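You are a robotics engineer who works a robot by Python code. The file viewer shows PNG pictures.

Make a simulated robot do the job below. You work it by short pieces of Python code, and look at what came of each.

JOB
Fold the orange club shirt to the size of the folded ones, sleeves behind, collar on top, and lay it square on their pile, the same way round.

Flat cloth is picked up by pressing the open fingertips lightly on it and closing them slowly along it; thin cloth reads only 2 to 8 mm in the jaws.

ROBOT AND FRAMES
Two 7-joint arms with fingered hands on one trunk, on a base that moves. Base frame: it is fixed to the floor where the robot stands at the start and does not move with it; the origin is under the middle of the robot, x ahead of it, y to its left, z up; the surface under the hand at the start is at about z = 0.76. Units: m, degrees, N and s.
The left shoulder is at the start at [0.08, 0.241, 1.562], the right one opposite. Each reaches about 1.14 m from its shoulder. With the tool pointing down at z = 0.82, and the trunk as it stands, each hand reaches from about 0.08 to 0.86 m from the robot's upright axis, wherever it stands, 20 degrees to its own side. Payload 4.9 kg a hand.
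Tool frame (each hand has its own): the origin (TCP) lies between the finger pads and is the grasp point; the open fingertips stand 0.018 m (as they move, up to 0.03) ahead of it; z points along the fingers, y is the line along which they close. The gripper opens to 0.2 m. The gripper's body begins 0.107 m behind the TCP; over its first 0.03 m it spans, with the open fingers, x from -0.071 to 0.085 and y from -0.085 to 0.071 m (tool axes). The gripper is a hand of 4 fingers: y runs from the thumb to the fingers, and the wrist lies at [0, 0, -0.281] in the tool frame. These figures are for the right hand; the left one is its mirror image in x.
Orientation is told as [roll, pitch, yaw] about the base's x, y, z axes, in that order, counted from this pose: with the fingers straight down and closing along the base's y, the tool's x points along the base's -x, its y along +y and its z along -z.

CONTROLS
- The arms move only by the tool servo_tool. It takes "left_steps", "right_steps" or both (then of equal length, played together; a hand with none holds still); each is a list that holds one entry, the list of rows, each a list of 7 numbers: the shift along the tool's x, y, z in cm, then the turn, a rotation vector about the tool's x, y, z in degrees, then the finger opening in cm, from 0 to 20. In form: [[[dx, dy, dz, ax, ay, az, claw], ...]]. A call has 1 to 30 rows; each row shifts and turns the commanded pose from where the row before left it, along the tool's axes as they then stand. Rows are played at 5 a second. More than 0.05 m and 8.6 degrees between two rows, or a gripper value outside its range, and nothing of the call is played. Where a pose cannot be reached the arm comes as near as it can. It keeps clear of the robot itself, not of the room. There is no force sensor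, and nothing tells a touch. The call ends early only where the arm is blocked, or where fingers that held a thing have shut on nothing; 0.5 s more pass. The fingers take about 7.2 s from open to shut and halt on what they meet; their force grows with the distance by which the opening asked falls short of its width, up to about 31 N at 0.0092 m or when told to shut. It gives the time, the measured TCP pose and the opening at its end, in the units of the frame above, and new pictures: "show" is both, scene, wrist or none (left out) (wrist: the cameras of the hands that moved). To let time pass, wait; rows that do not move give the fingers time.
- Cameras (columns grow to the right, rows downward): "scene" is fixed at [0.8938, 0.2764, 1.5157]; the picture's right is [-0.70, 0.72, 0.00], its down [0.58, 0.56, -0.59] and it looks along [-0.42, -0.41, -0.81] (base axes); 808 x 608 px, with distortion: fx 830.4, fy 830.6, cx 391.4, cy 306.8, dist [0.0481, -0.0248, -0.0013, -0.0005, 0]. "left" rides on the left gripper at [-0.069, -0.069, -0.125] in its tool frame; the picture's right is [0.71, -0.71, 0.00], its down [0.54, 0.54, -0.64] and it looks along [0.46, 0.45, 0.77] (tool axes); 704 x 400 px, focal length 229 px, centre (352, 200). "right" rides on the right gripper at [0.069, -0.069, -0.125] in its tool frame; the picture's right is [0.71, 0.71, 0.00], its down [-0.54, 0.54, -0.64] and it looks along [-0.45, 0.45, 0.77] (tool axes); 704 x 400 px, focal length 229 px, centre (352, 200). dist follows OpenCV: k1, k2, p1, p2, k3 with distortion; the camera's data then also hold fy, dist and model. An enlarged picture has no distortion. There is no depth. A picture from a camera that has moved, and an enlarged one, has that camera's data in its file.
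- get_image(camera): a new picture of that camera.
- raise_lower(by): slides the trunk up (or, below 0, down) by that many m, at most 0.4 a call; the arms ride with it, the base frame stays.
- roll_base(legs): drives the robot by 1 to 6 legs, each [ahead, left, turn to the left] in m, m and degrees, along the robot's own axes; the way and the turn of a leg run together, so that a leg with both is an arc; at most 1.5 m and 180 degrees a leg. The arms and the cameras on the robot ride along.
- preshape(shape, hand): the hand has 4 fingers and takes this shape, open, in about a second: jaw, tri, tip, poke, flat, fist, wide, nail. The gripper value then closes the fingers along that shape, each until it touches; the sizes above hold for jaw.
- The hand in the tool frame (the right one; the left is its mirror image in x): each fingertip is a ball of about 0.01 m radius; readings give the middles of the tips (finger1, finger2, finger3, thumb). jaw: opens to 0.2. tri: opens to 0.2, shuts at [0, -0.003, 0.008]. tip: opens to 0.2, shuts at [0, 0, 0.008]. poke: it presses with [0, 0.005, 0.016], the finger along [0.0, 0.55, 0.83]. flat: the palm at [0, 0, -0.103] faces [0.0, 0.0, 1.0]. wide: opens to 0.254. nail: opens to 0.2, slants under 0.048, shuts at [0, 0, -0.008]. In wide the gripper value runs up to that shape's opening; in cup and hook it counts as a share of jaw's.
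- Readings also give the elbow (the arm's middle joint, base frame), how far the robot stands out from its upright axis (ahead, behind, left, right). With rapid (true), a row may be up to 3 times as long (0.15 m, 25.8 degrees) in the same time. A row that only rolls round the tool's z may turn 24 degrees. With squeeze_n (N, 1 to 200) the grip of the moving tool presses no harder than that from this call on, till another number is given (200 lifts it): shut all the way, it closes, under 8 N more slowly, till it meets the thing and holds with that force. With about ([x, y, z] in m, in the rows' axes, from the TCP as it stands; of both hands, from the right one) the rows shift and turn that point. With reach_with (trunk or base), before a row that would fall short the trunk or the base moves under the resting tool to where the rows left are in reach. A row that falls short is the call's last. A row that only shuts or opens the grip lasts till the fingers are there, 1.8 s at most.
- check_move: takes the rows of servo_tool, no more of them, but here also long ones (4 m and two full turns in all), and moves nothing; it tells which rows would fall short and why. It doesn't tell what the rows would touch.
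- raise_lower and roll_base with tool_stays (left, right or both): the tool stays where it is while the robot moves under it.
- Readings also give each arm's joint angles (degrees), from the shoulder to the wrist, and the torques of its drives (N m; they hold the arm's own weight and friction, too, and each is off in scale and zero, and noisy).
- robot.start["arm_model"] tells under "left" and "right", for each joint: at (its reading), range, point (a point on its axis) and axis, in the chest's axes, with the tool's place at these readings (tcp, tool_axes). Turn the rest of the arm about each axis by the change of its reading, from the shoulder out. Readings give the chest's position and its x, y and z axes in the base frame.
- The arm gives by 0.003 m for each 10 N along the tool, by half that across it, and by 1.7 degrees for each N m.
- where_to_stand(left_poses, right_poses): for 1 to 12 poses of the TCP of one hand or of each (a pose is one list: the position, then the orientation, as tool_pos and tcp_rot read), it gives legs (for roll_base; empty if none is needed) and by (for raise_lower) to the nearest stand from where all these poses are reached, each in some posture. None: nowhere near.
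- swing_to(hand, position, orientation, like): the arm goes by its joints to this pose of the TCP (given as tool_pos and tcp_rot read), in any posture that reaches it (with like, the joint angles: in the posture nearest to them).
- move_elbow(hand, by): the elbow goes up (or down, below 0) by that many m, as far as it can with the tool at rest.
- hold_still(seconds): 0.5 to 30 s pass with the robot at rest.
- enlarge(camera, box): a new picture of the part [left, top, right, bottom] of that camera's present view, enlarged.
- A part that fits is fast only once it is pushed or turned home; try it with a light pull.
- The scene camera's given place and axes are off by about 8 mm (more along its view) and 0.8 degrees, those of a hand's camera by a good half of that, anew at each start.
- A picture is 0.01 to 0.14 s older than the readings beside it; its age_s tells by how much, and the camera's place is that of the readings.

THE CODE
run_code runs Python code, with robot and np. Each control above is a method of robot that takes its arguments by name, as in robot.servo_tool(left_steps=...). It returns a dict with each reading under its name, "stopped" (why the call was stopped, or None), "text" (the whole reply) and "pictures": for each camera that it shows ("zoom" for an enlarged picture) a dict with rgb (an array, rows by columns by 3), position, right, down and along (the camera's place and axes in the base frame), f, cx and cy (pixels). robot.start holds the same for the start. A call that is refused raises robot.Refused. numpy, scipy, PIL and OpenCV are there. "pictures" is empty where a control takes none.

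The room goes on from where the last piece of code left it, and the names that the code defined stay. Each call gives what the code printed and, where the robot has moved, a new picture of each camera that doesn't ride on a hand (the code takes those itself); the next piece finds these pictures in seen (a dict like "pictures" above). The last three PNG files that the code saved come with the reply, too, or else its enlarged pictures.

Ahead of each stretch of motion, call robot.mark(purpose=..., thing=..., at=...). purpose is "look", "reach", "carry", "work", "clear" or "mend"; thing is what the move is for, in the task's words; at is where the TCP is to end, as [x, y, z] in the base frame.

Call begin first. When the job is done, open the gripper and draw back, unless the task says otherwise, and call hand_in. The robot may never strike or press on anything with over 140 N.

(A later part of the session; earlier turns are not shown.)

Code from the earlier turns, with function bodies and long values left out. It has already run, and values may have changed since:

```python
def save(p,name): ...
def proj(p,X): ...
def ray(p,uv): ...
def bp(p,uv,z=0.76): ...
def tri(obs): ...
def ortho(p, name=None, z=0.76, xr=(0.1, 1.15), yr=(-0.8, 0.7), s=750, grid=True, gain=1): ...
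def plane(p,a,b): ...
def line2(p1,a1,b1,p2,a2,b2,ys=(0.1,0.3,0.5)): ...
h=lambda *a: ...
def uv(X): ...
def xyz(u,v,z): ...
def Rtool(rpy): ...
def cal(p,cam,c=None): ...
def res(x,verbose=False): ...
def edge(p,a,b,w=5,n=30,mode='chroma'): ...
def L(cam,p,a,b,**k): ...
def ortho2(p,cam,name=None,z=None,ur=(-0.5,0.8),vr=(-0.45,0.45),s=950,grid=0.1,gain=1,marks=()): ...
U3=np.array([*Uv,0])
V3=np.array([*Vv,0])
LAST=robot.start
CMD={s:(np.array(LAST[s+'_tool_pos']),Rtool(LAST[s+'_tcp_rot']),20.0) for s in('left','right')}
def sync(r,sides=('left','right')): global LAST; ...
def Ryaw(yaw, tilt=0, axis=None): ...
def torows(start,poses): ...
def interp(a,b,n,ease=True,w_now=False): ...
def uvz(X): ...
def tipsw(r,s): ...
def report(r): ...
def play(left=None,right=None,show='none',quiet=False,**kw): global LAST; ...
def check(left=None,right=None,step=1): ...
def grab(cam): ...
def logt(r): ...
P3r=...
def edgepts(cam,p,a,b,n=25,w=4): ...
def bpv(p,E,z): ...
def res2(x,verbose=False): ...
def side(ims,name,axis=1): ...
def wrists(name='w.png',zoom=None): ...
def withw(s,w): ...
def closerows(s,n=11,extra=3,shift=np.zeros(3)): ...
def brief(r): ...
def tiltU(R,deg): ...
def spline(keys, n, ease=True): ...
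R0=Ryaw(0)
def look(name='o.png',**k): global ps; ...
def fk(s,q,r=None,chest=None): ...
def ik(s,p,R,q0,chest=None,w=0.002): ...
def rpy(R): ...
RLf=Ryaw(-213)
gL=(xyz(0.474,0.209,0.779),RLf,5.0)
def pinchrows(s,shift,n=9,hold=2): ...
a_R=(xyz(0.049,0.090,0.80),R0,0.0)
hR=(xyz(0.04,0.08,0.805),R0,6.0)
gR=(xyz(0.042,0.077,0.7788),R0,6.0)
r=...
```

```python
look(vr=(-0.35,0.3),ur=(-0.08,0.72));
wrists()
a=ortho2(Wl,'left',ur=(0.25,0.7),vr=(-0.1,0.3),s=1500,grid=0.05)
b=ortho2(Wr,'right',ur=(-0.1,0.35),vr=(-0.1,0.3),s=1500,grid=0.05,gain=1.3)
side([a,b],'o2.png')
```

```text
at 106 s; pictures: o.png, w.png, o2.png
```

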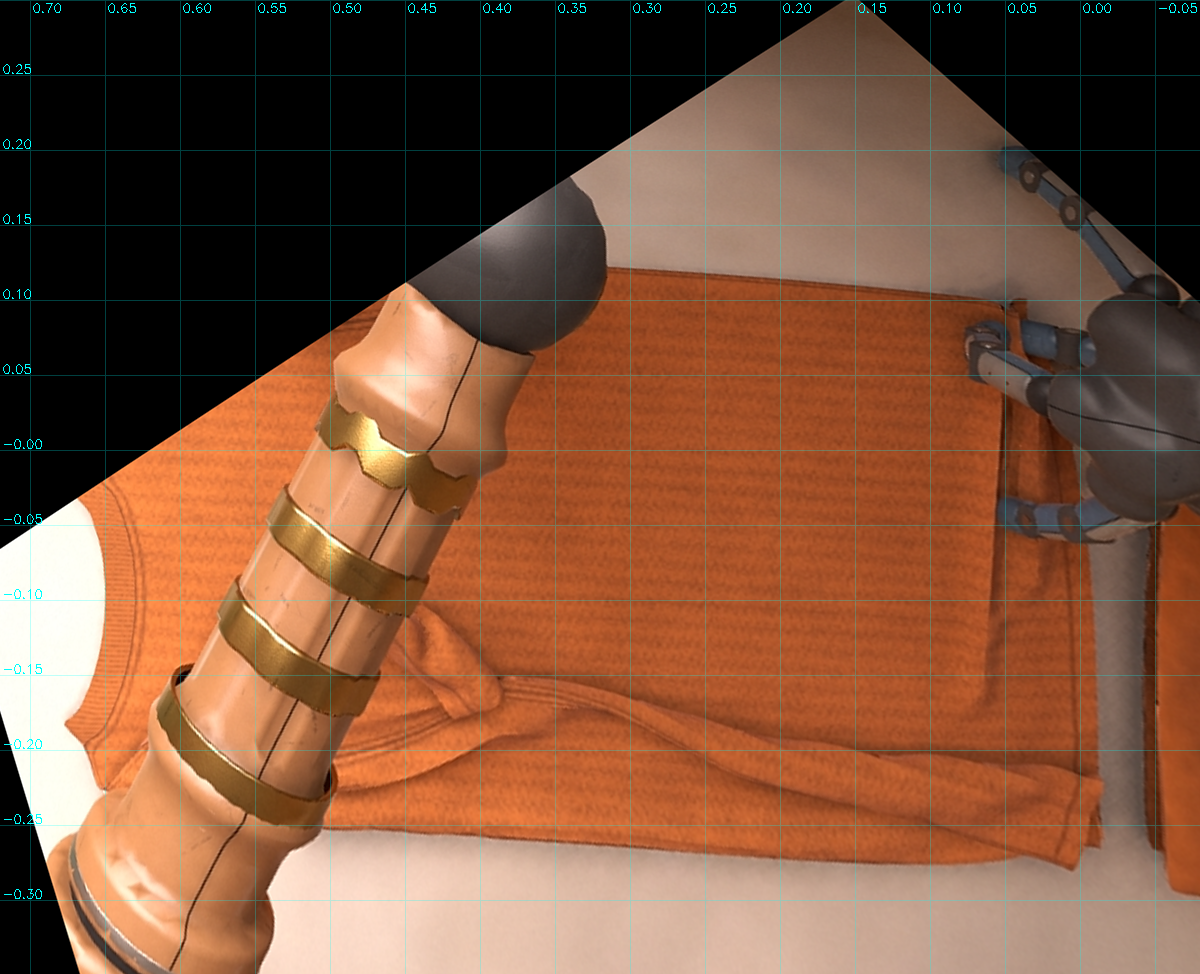

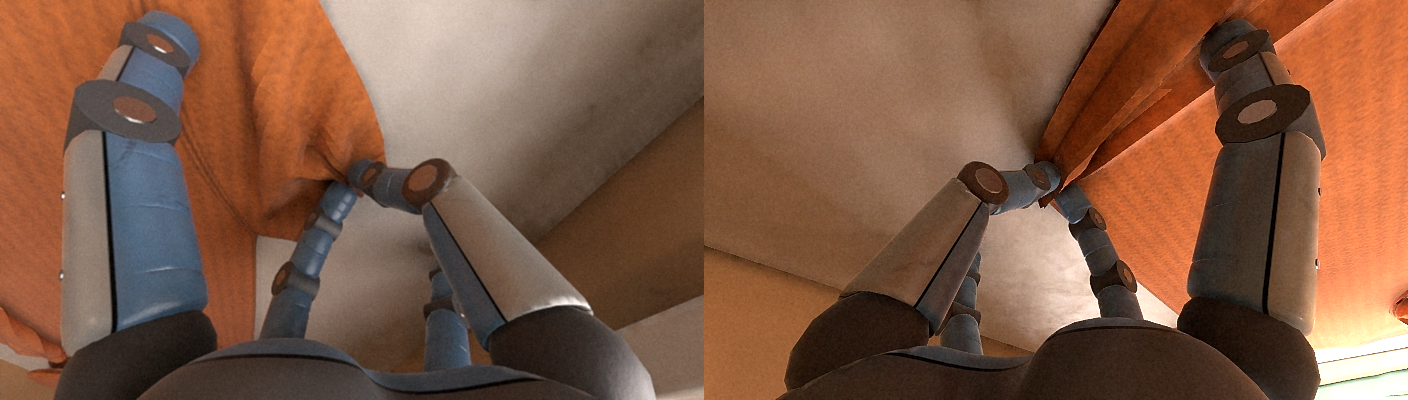

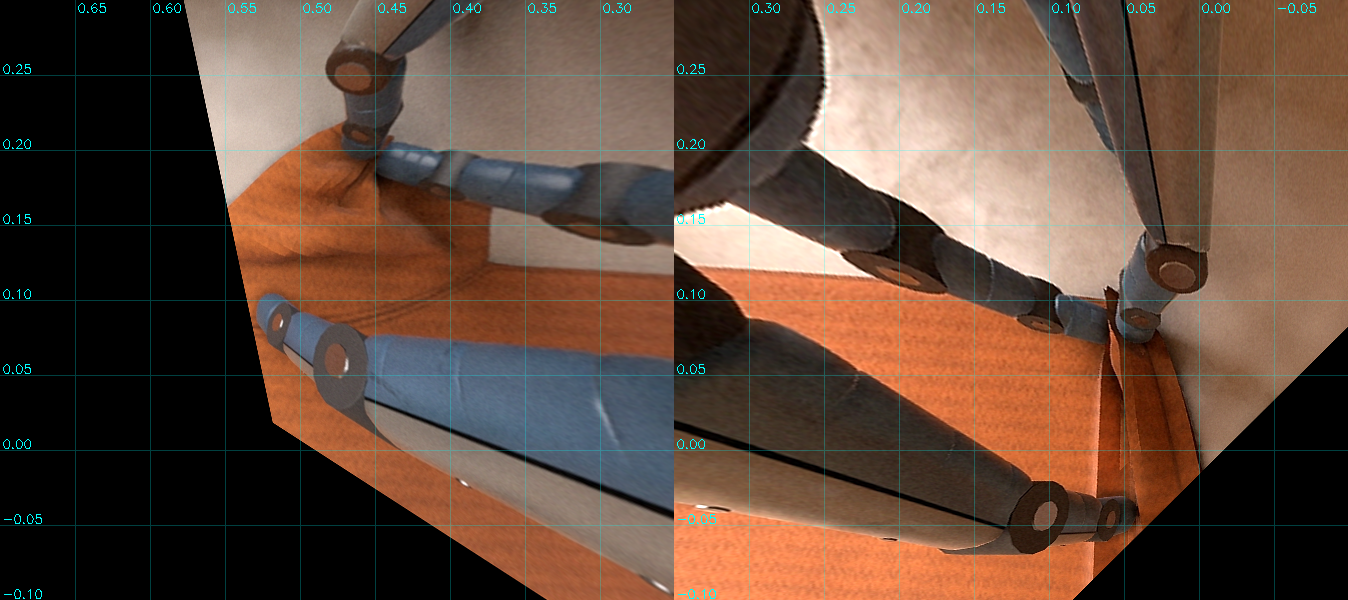

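```python
kL=[(0,0.457,0.198,0.779,-213),(0.25,0.440,0.155,0.868,-203),(0.5,0.442,0.020,0.932,-180),(0.75,0.452,-0.112,0.885,-157),(1,0.456,-0.166,0.803,-146)]
kR=[(0,0.050,0.077,0.779,0),(0.25,0.051,0.056,0.826,0),(0.5,0.055,-0.007,0.850,0),(0.75,0.058,-0.060,0.830,-2),(1,0.059,-0.083,0.802,-3)]
PL=[(xyz(*k[:3]),Ryaw(k[3]),0.0) for k in spline(kL,26)]
PR=[(xyz(*k[:3]),Ryaw(k[3]),0.0) for k in spline(kR,26)]
r=check(PL,PR)
if 'every row' in r['text']:
    robot.mark(purpose='work',thing='orange shirt: fold the far side and sleeve in',at=list(PL[-1][0]))
    r=play(PL,PR)
    if r['stopped']: sync(r)
    wrists(); look(vr=(-0.35,0.2),ur=(-0.08,0.72));
```

```text
every row is in reach
left fingertips at the last pose, as now bent (base frame): [[0.388, 0.018, 0.796], [0.477, 0.093, 0.794], [0.558, 0.187, 0.798], [0.464, 0.106, 0.794]]
right fingertips at the last pose, as now bent (base frame): [[0.511, -0.29, 0.796], [0.624, -0.261, 0.795], [0.74, -0.259, 0.797], [0.627, -0.283, 0.795]]
t 111.1 stopped None chest z 1.4229
  left uvz [ 0.4558 -0.1662  0.802 ] err mm [-0.2237 -0.1667 -1.    ] rot err 0.2 open 0.0005 elbow [ 0.8249 -0.3611  1.089 ]
     q [64.9, 44.3, -118.9, 120.2, 37.6, -93.7, 9.9] tau [0.61, 12.96, 9.47, 9.52, -0.12, 0.02, 0.02]
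     tips [[-0.1152, 0.0002, 0.0061], [-0.0018, 0.0107, 0.008], [0.1238, 0.0006, 0.0042], [-0.0012, -0.009, 0.0077]]
  right uvz [ 0.0602 -0.0823  0.8029] err mm [1.2366 0.6521 0.9   ] rot err 0.3 open 0.0017 elbow [-0.2516 -0.2602  1.295 ]
     q [56.4, 76.7, -127.3, 111.5, 60.6, -62.4, -20.4] tau [2.22, 25.35, 11.9, 3.97, -0.09, 0.06, 0.23]
     tips [[0.1163, 0.0002, 0.0061], [0.0015, 0.0134, 0.0082], [-0.1156, -0.0003, 0.0058], [0.0003, -0.009, 0.008]]
at 112 s; pictures: scene, w.png, o.png
```

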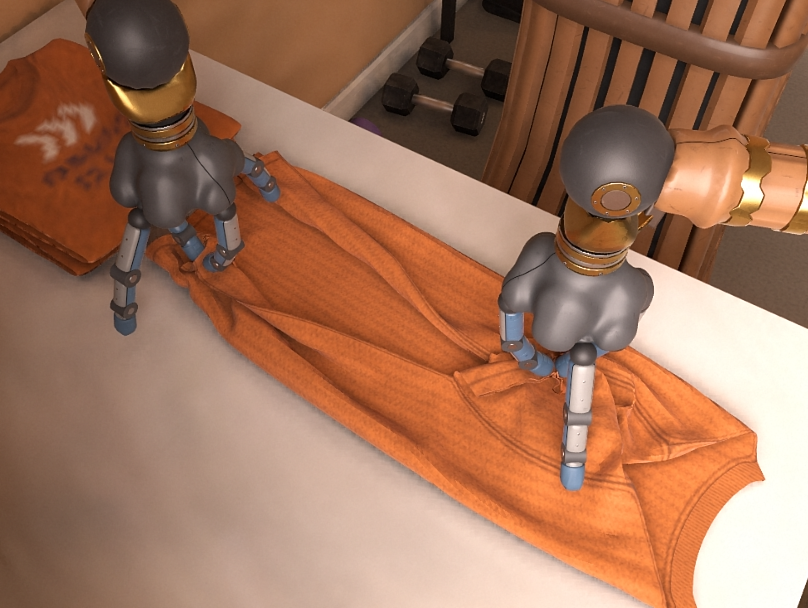

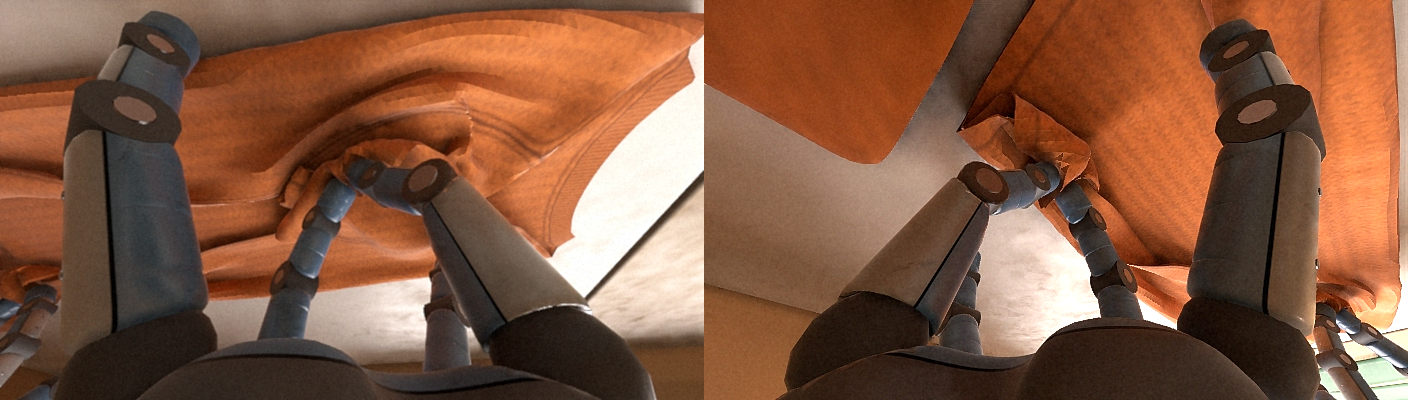

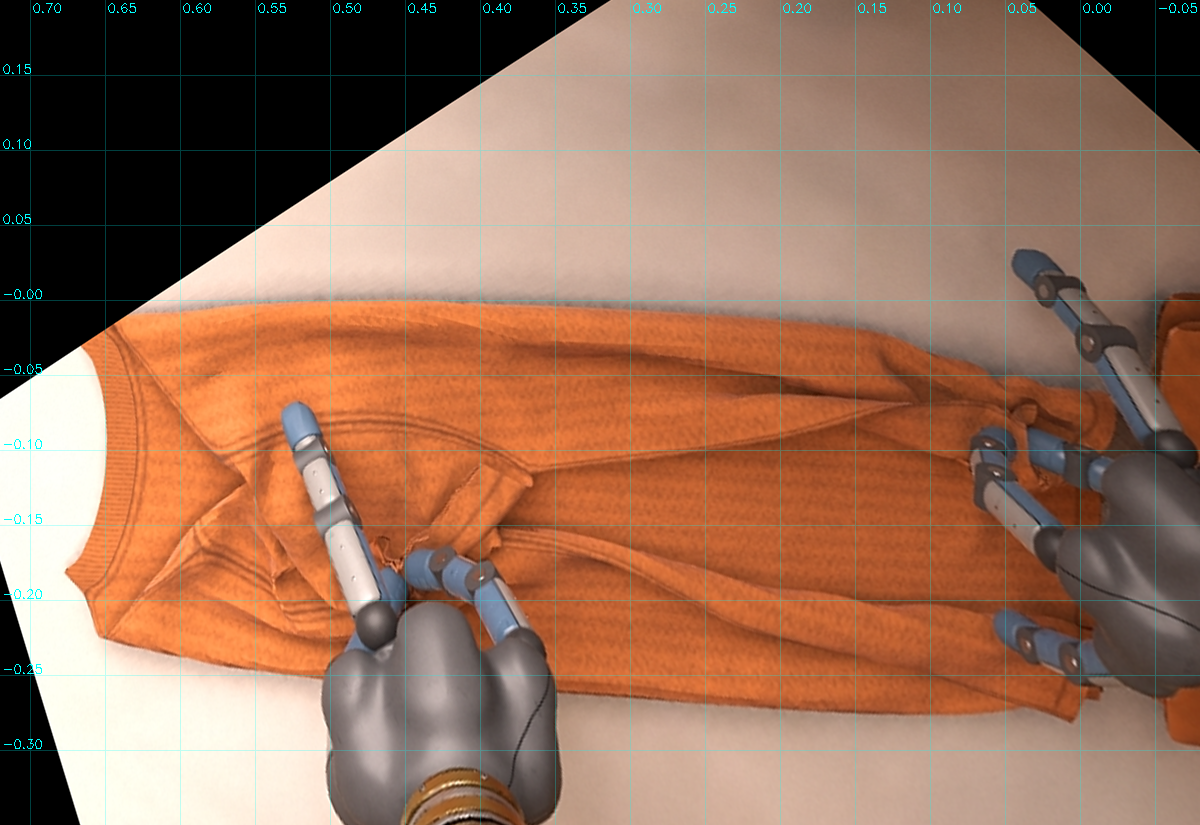

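```python
kL=[(0,0.456,-0.166,0.803,-146),(0.35,0.468,-0.115,0.850,-150),(0.65,0.478,-0.085,0.860,-152),(1,0.480,-0.122,0.806,-150)]
kR=[(0,0.059,-0.083,0.802,-3),(0.35,0.058,-0.050,0.812,-3),(0.65,0.058,-0.030,0.812,-3),(1,0.060,-0.050,0.800,-3)]
PL=[(xyz(*k[:3]),Ryaw(k[3]),0.0) for k in spline(kL,12)]
PR=[(xyz(*k[:3]),Ryaw(k[3]),0.0) for k in spline(kR,12)]
robot.mark(purpose='work',thing='orange shirt: ease the far fold out to the pile width',at=list(PL[-1][0]))
r=play(PL,PR,quiet=True); brief(r)
if r['stopped']: sync(r)
wrists(); look(vr=(-0.35,0.2),ur=(-0.08,0.72));
```

```text
t 115.3 None | l z 0.8049 open 0.0005 tau4 8.91 | r z 0.8010 open 0.0017 tau4 3.94
at 115 s; pictures: scene, w.png, o.png
```

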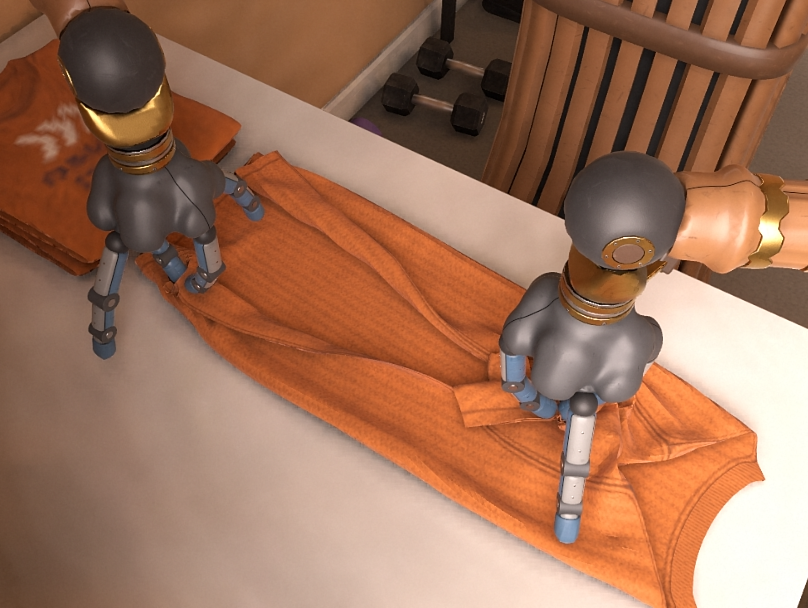

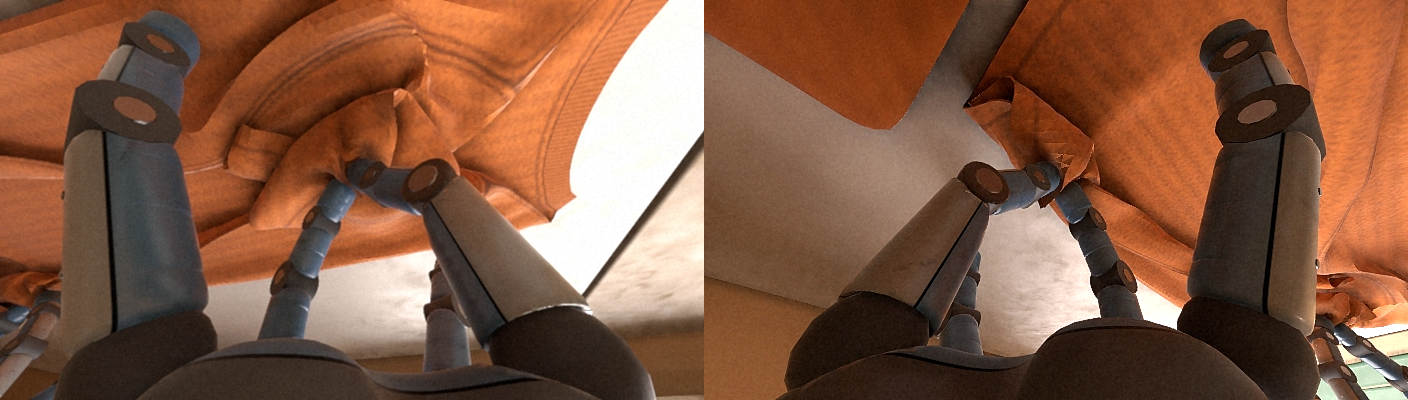

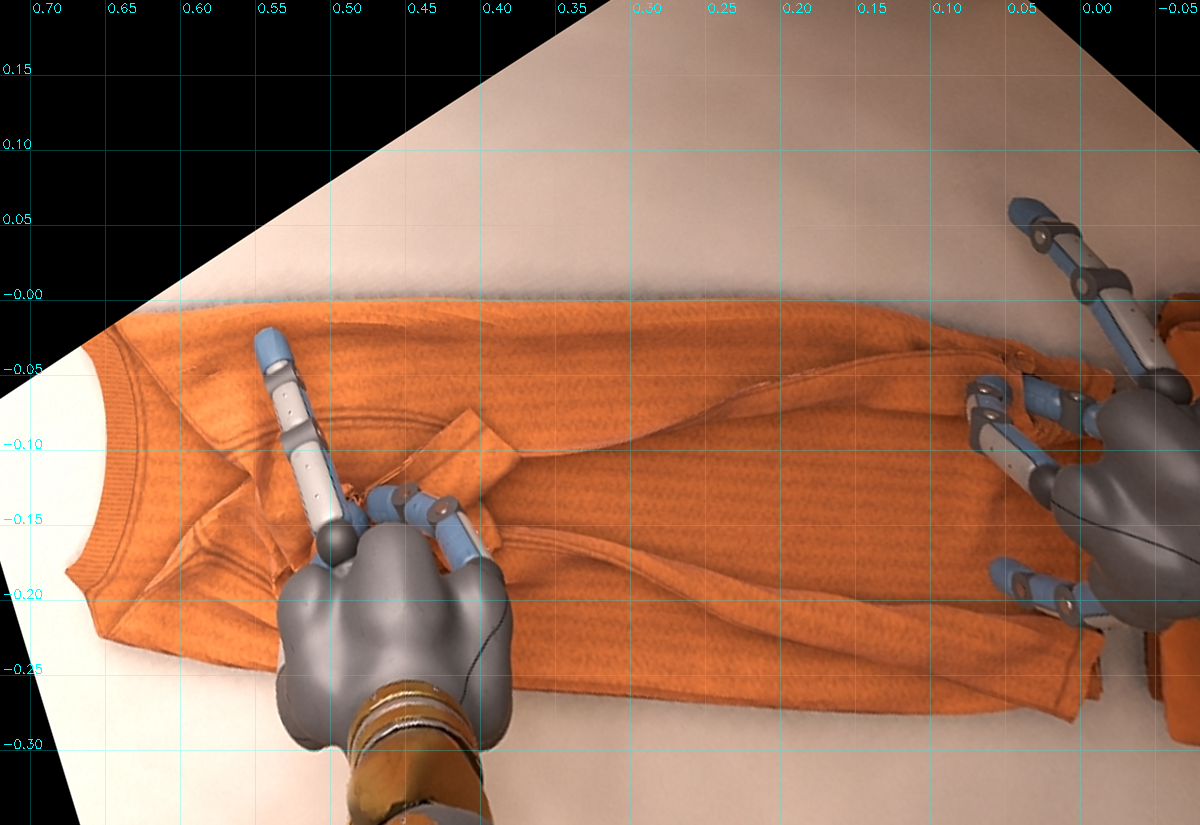

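```python
kL=[(0,0.480,-0.122,0.806,-150),(0.33,0.466,-0.055,0.905,-165),(0.66,0.450,0.060,0.935,-185),(1,0.440,0.150,0.885,-198)]
kR=[(0,0.060,-0.050,0.800,-3),(0.33,0.058,-0.022,0.822,-2),(0.66,0.055,0.010,0.832,-1),(1,0.053,0.042,0.822,0)]
PL=[(xyz(*k[:3]),Ryaw(k[3]),0.0) for k in spline(kL,15)]
PR=[(xyz(*k[:3]),Ryaw(k[3]),0.0) for k in spline(kR,15)]
robot.mark(purpose='mend',thing='far shoulder folded too far in',at=list(PL[-1][0]))
r=check(PL,PR)
if 'every row' in r['text']:
    r=play(PL,PR,quiet=True); brief(r)
    if r['stopped']: sync(r)
    wrists(); look(vr=(-0.35,0.2),ur=(-0.08,0.72));
    a=ortho2(Wl,'left','o2.png',ur=(0.25,0.75),vr=(-0.3,0.2),s=1300,grid=0.05)
```

```text
every row is in reach
left fingertips at the last pose, as now bent (base frame): [[0.668, 0.158, 0.878], [0.781, 0.133, 0.876], [0.905, 0.127, 0.88], [0.784, 0.152, 0.876]]
right fingertips at the last pose, as now bent (base frame): [[0.636, -0.278, 0.817], [0.747, -0.244, 0.815], [0.863, -0.235, 0.817], [0.752, -0.266, 0.815]]
t 118.9 None | l z 0.8841 open 0.0005 tau4 4.93 | r z 0.8223 open 0.0017 tau4 2.29
at 119 s; pictures: scene, w.png, o.png, o2.png
```

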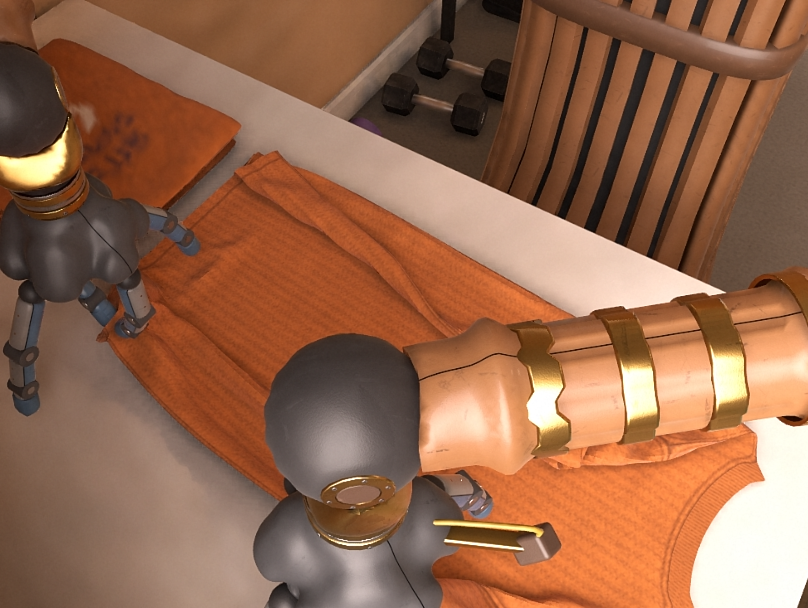

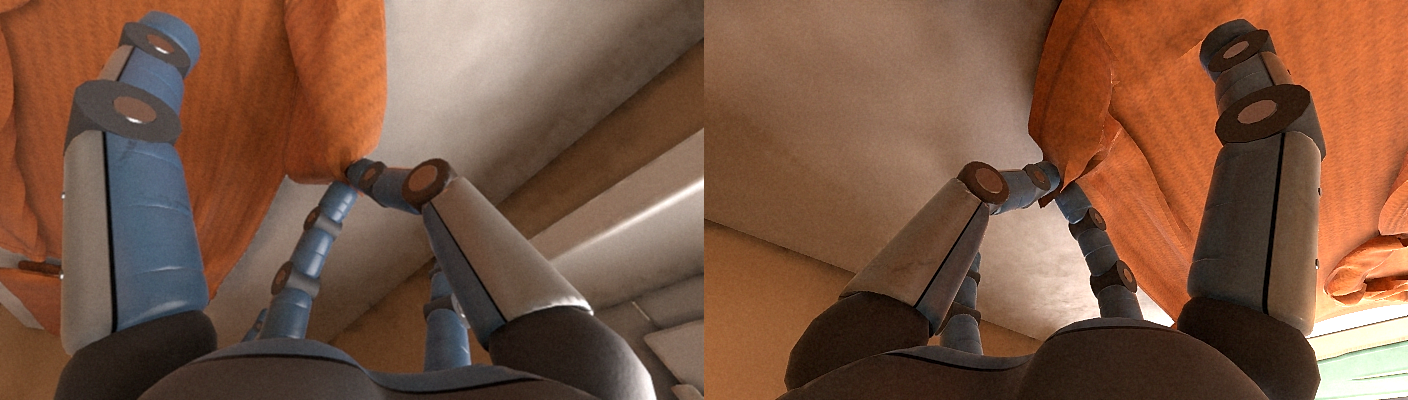

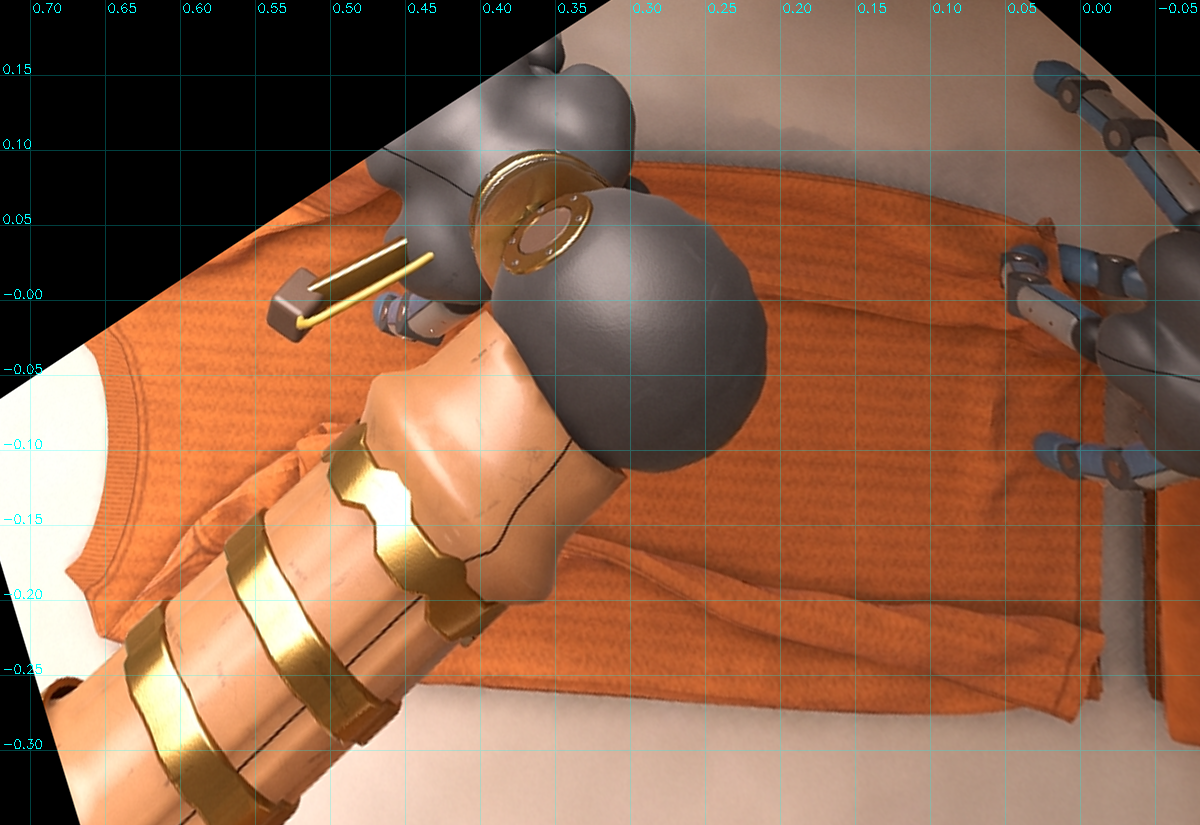

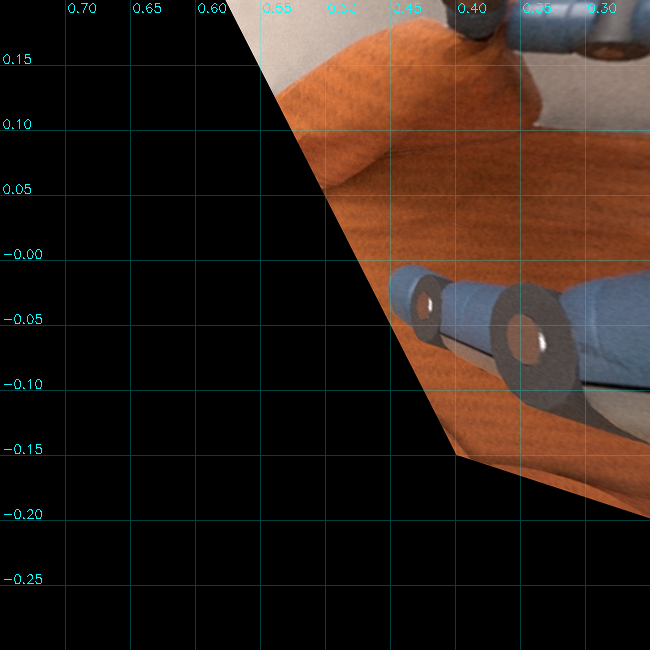

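```python
kL=[(0,0.440,0.150,0.885,-198),(0.25,0.463,0.085,0.900,-190),(0.5,0.478,0.005,0.905,-178),(0.75,0.487,-0.078,0.870,-165),(1,0.489,-0.132,0.806,-158)]
kR=[(0,0.053,0.042,0.822,0),(0.25,0.058,0.018,0.828,0),(0.5,0.063,-0.012,0.830,-1),(0.75,0.068,-0.042,0.820,-2),(1,0.070,-0.062,0.800,-3)]
PL=[(xyz(*k[:3]),Ryaw(k[3]),0.0) for k in spline(kL,18)]
PR=[(xyz(*k[:3]),Ryaw(k[3]),0.0) for k in spline(kR,18)]
robot.mark(purpose='work',thing='orange shirt: fold the far side and sleeve in',at=list(PL[-1][0]))
r=check(PL,PR)
if 'every row' in r['text']:
    r=play(PL,PR,quiet=True); brief(r)
    if r['stopped']: sync(r)
    wrists(); look(vr=(-0.35,0.2),ur=(-0.08,0.72));
    a=ortho2(Wl,'left','o2.png',ur=(0.25,0.75),vr=(-0.3,0.2),s=1300,grid=0.05)
```

```text
every row is in reach
left fingertips at the last pose, as now bent (base frame): [[0.399, 0.076, 0.799], [0.503, 0.13, 0.797], [0.601, 0.205, 0.801], [0.492, 0.146, 0.797]]
right fingertips at the last pose, as now bent (base frame): [[0.53, -0.275, 0.795], [0.643, -0.246, 0.793], [0.759, -0.244, 0.795], [0.646, -0.268, 0.793]]
t 123.1 None | l z 0.8051 open 0.0005 tau4 9.28 | r z 0.8005 open 0.0017 tau4 4.52
at 123 s; pictures: scene, w.png, o.png, o2.png
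```

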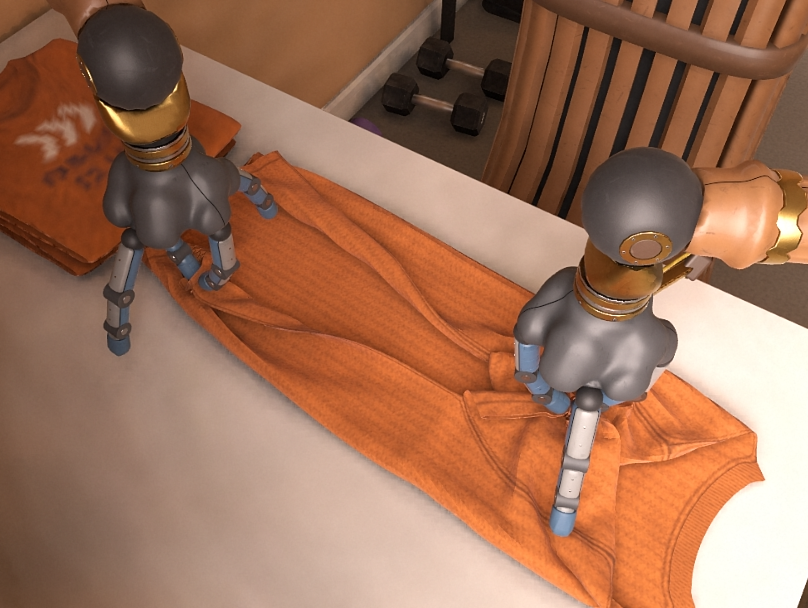

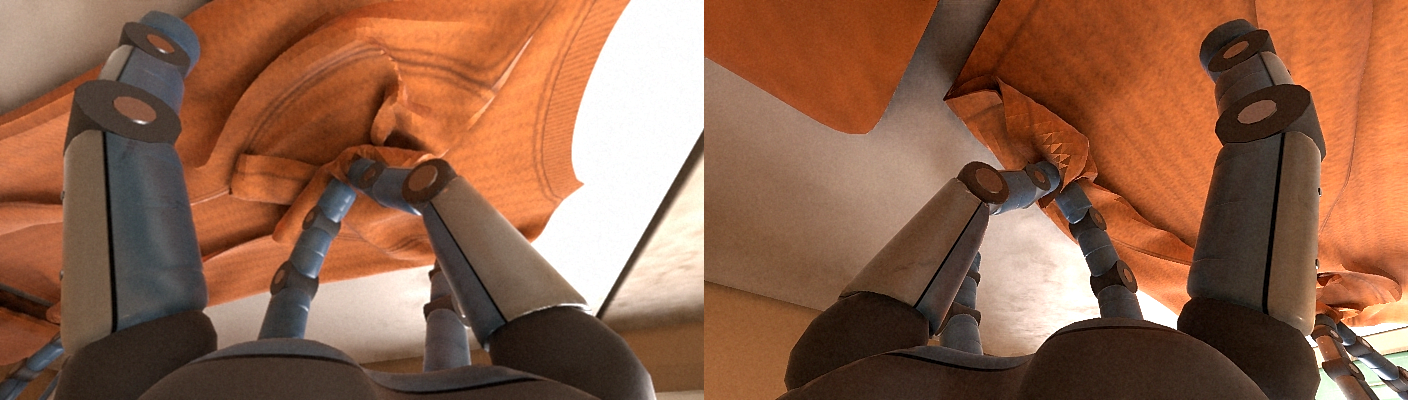

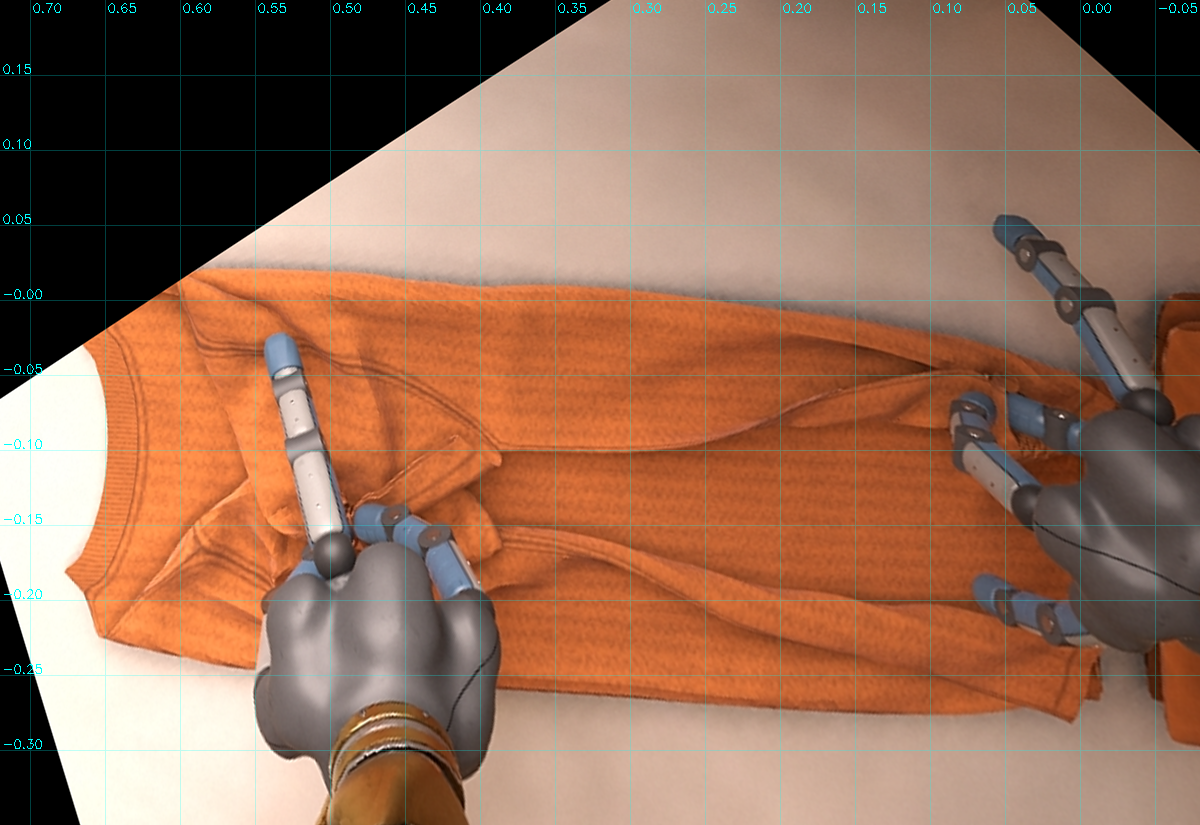

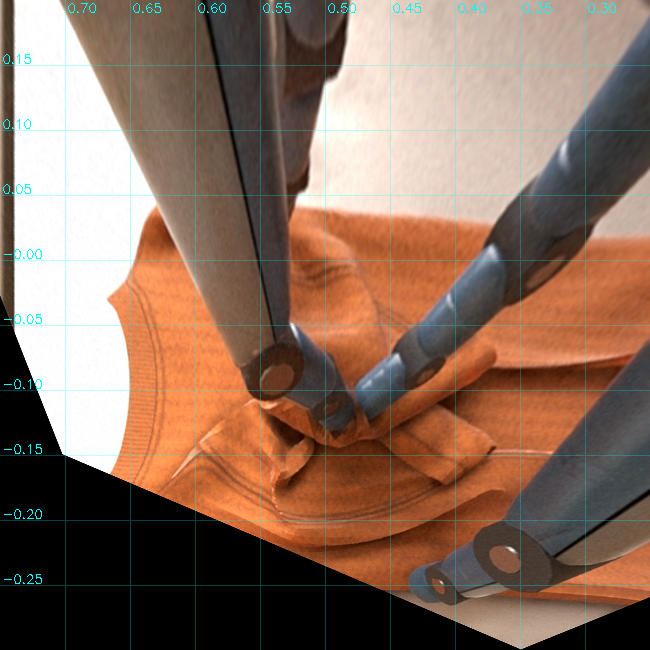

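```python
robot.mark(purpose='clear',thing='far flap of the orange shirt',at=list(xyz(0.5,-0.12,0.89)))
a_L=(xyz(0.489,-0.134,0.806),Ryaw(-158),5.0); a_R=(xyz(0.055,-0.062,0.800),Ryaw(-3),5.0)
b_L=(xyz(0.52,-0.10,0.90),Ryaw(-158),5.0); b_R=(xyz(0.07,-0.10,0.90),Ryaw(-3),5.0)
r=play(interp(CMD['left'],a_L,8,w_now=True)+interp(a_L,b_L,6),interp(CMD['right'],a_R,8,w_now=True)+interp(a_R,b_R,6))
if r['stopped']: sync(r)
wrists(); look(vr=(-0.35,0.2),ur=(-0.08,0.72));
b=ortho2(Wl,'left',ur=(0.32,0.75),vr=(-0.32,0.08),s=1600,grid=0.05,z=0.768); c=ortho2(Wr,'right',ur=(-0.08,0.32),vr=(-0.32,0.08),s=1600,grid=0.05,z=0.768,gain=1.3)
side([b,c],'o2.png')
```

```text
t 126.6 stopped None chest z 1.4222
  left uvz [ 0.5208 -0.1003  0.8989] err mm [ 0.7685 -0.2538 -1.1   ] rot err 0.3 open 0.049 elbow [ 0.8652 -0.3321  1.14  ]
     q [64.1, 52.2, -104.8, 122.8, 50.9, -99.3, -7.2] tau [0.77, 18.16, 11.14, 7.57, -0.25, 0.09, -0.1]
     tips [[-0.1463, -0.0002, -0.0132], [0.0001, 0.0344, 0.0082], [0.1461, 0.0001, -0.0127], [-0.0003, -0.035, 0.0077]]
  right uvz [ 0.0711 -0.0986  0.9007] err mm [1.1447 1.3947 0.7   ] rot err 0.1 open 0.0497 elbow [-0.2696 -0.2616  1.358 ]
     q [58.2, 84.5, -121.6, 123.0, 66.3, -67.3, -15.8] tau [1.82, 24.51, 12.09, 3.43, -0.1, 0.16, 0.19]
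     tips [[0.1454, -0.0005, -0.0129], [-0.0002, 0.0351, 0.0085], [-0.1462, -0.0002, -0.0134], [0.0003, -0.0351, 0.0079]]
at 127 s; pictures: scene, w.png, o.png, o2.png
```

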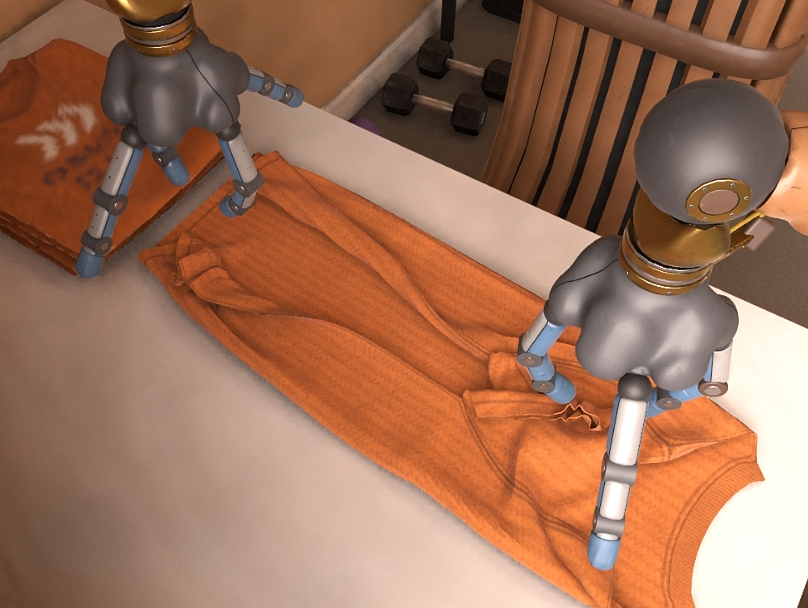

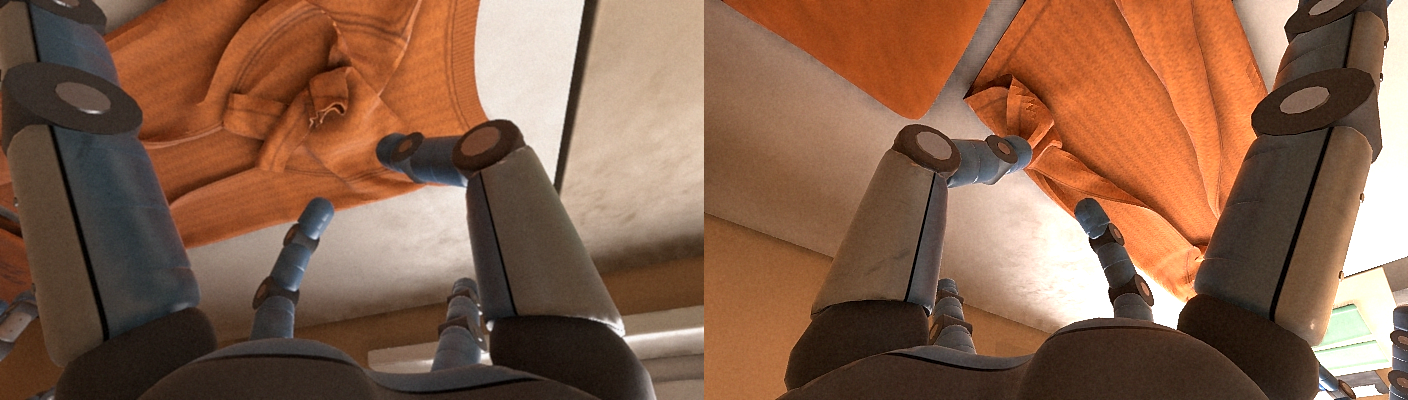

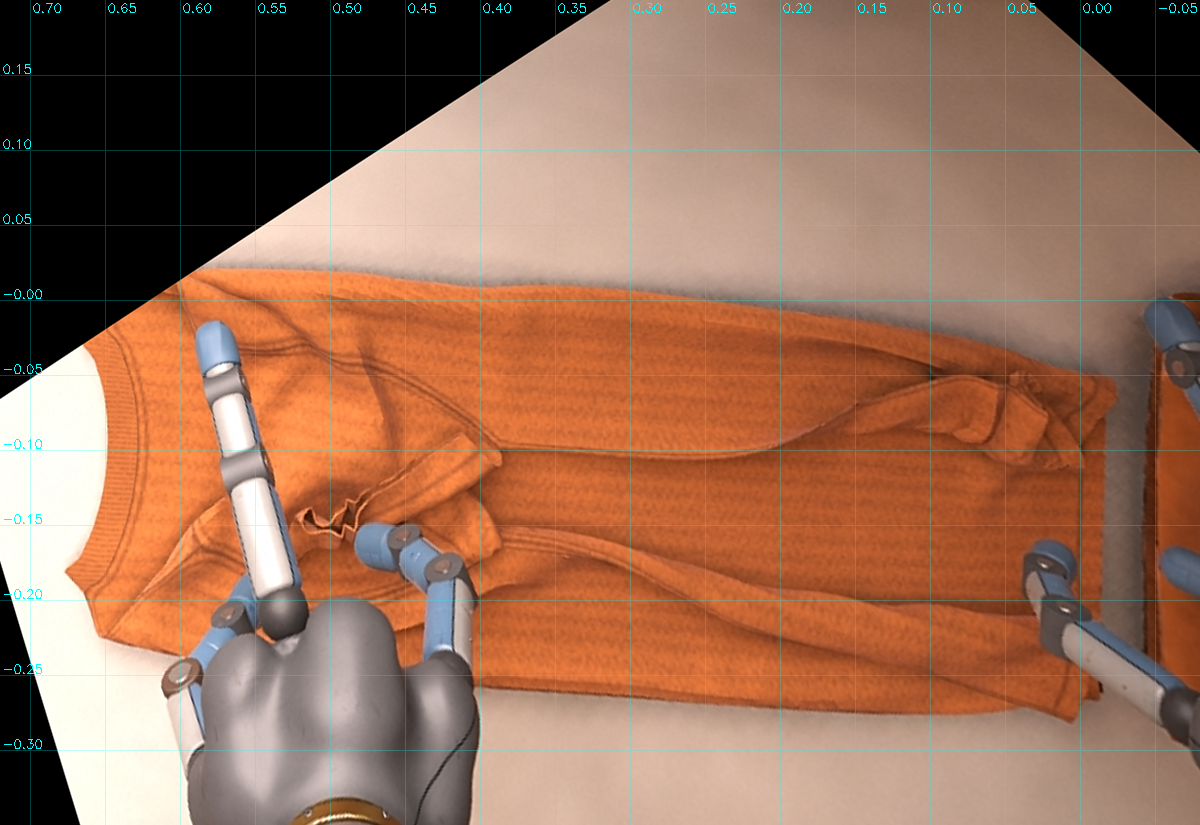

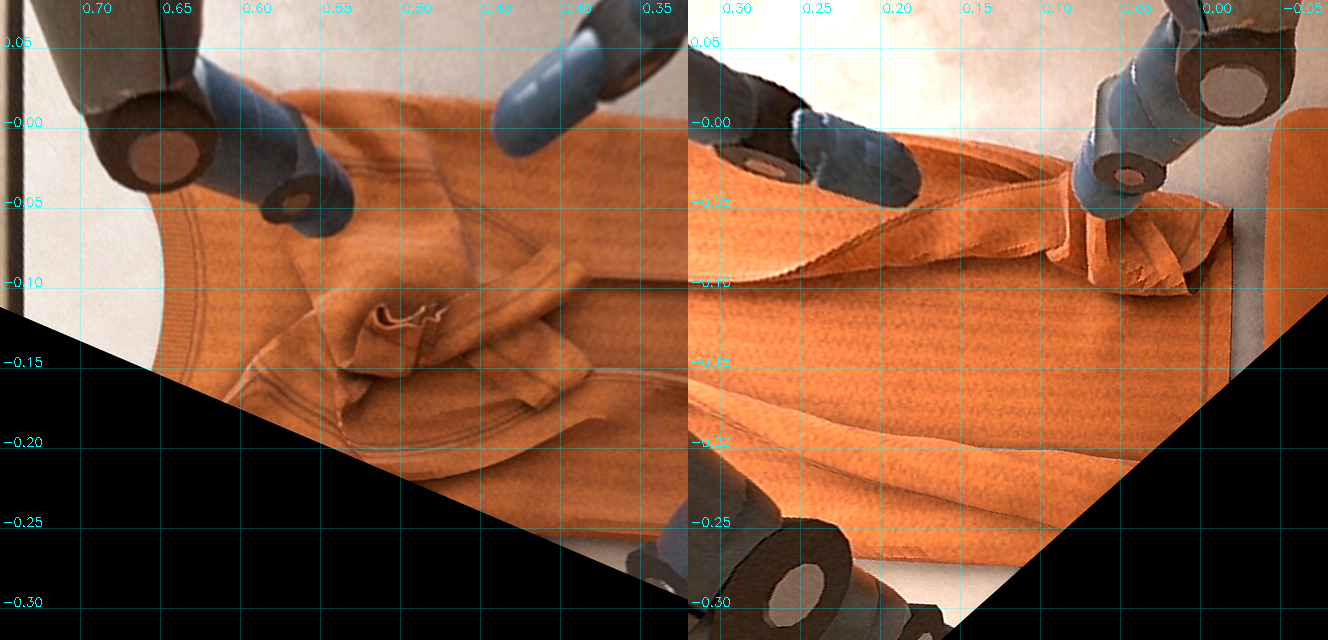

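```python
zs=robot.enlarge(camera='scene',box=[450,340,690,520])['pictures']['zoom']; zl=robot.enlarge(camera='left',box=[200,30,440,190])['pictures']['zoom']
side([zs['rgb'],zl['rgb']],'z.png')
zs2=robot.enlarge(camera='scene',box=[120,200,300,335])['pictures']['zoom']; zr=robot.enlarge(camera='right',box=[230,50,430,190])['pictures']['zoom']
side([zs2['rgb'],np.clip(zr['rgb']*1.3,0,255).astype(np.uint8)],'z2.png')
zw=robot.enlarge(camera='scene',box=[280,0,480,150])['pictures']['zoom']
side([zw['rgb'],np.clip(P3r['rgb']*1.6,0,255).astype(np.uint8)],'z3.png')
```

```text
at 127 s; pictures: z.png, z2.png, z3.png
```

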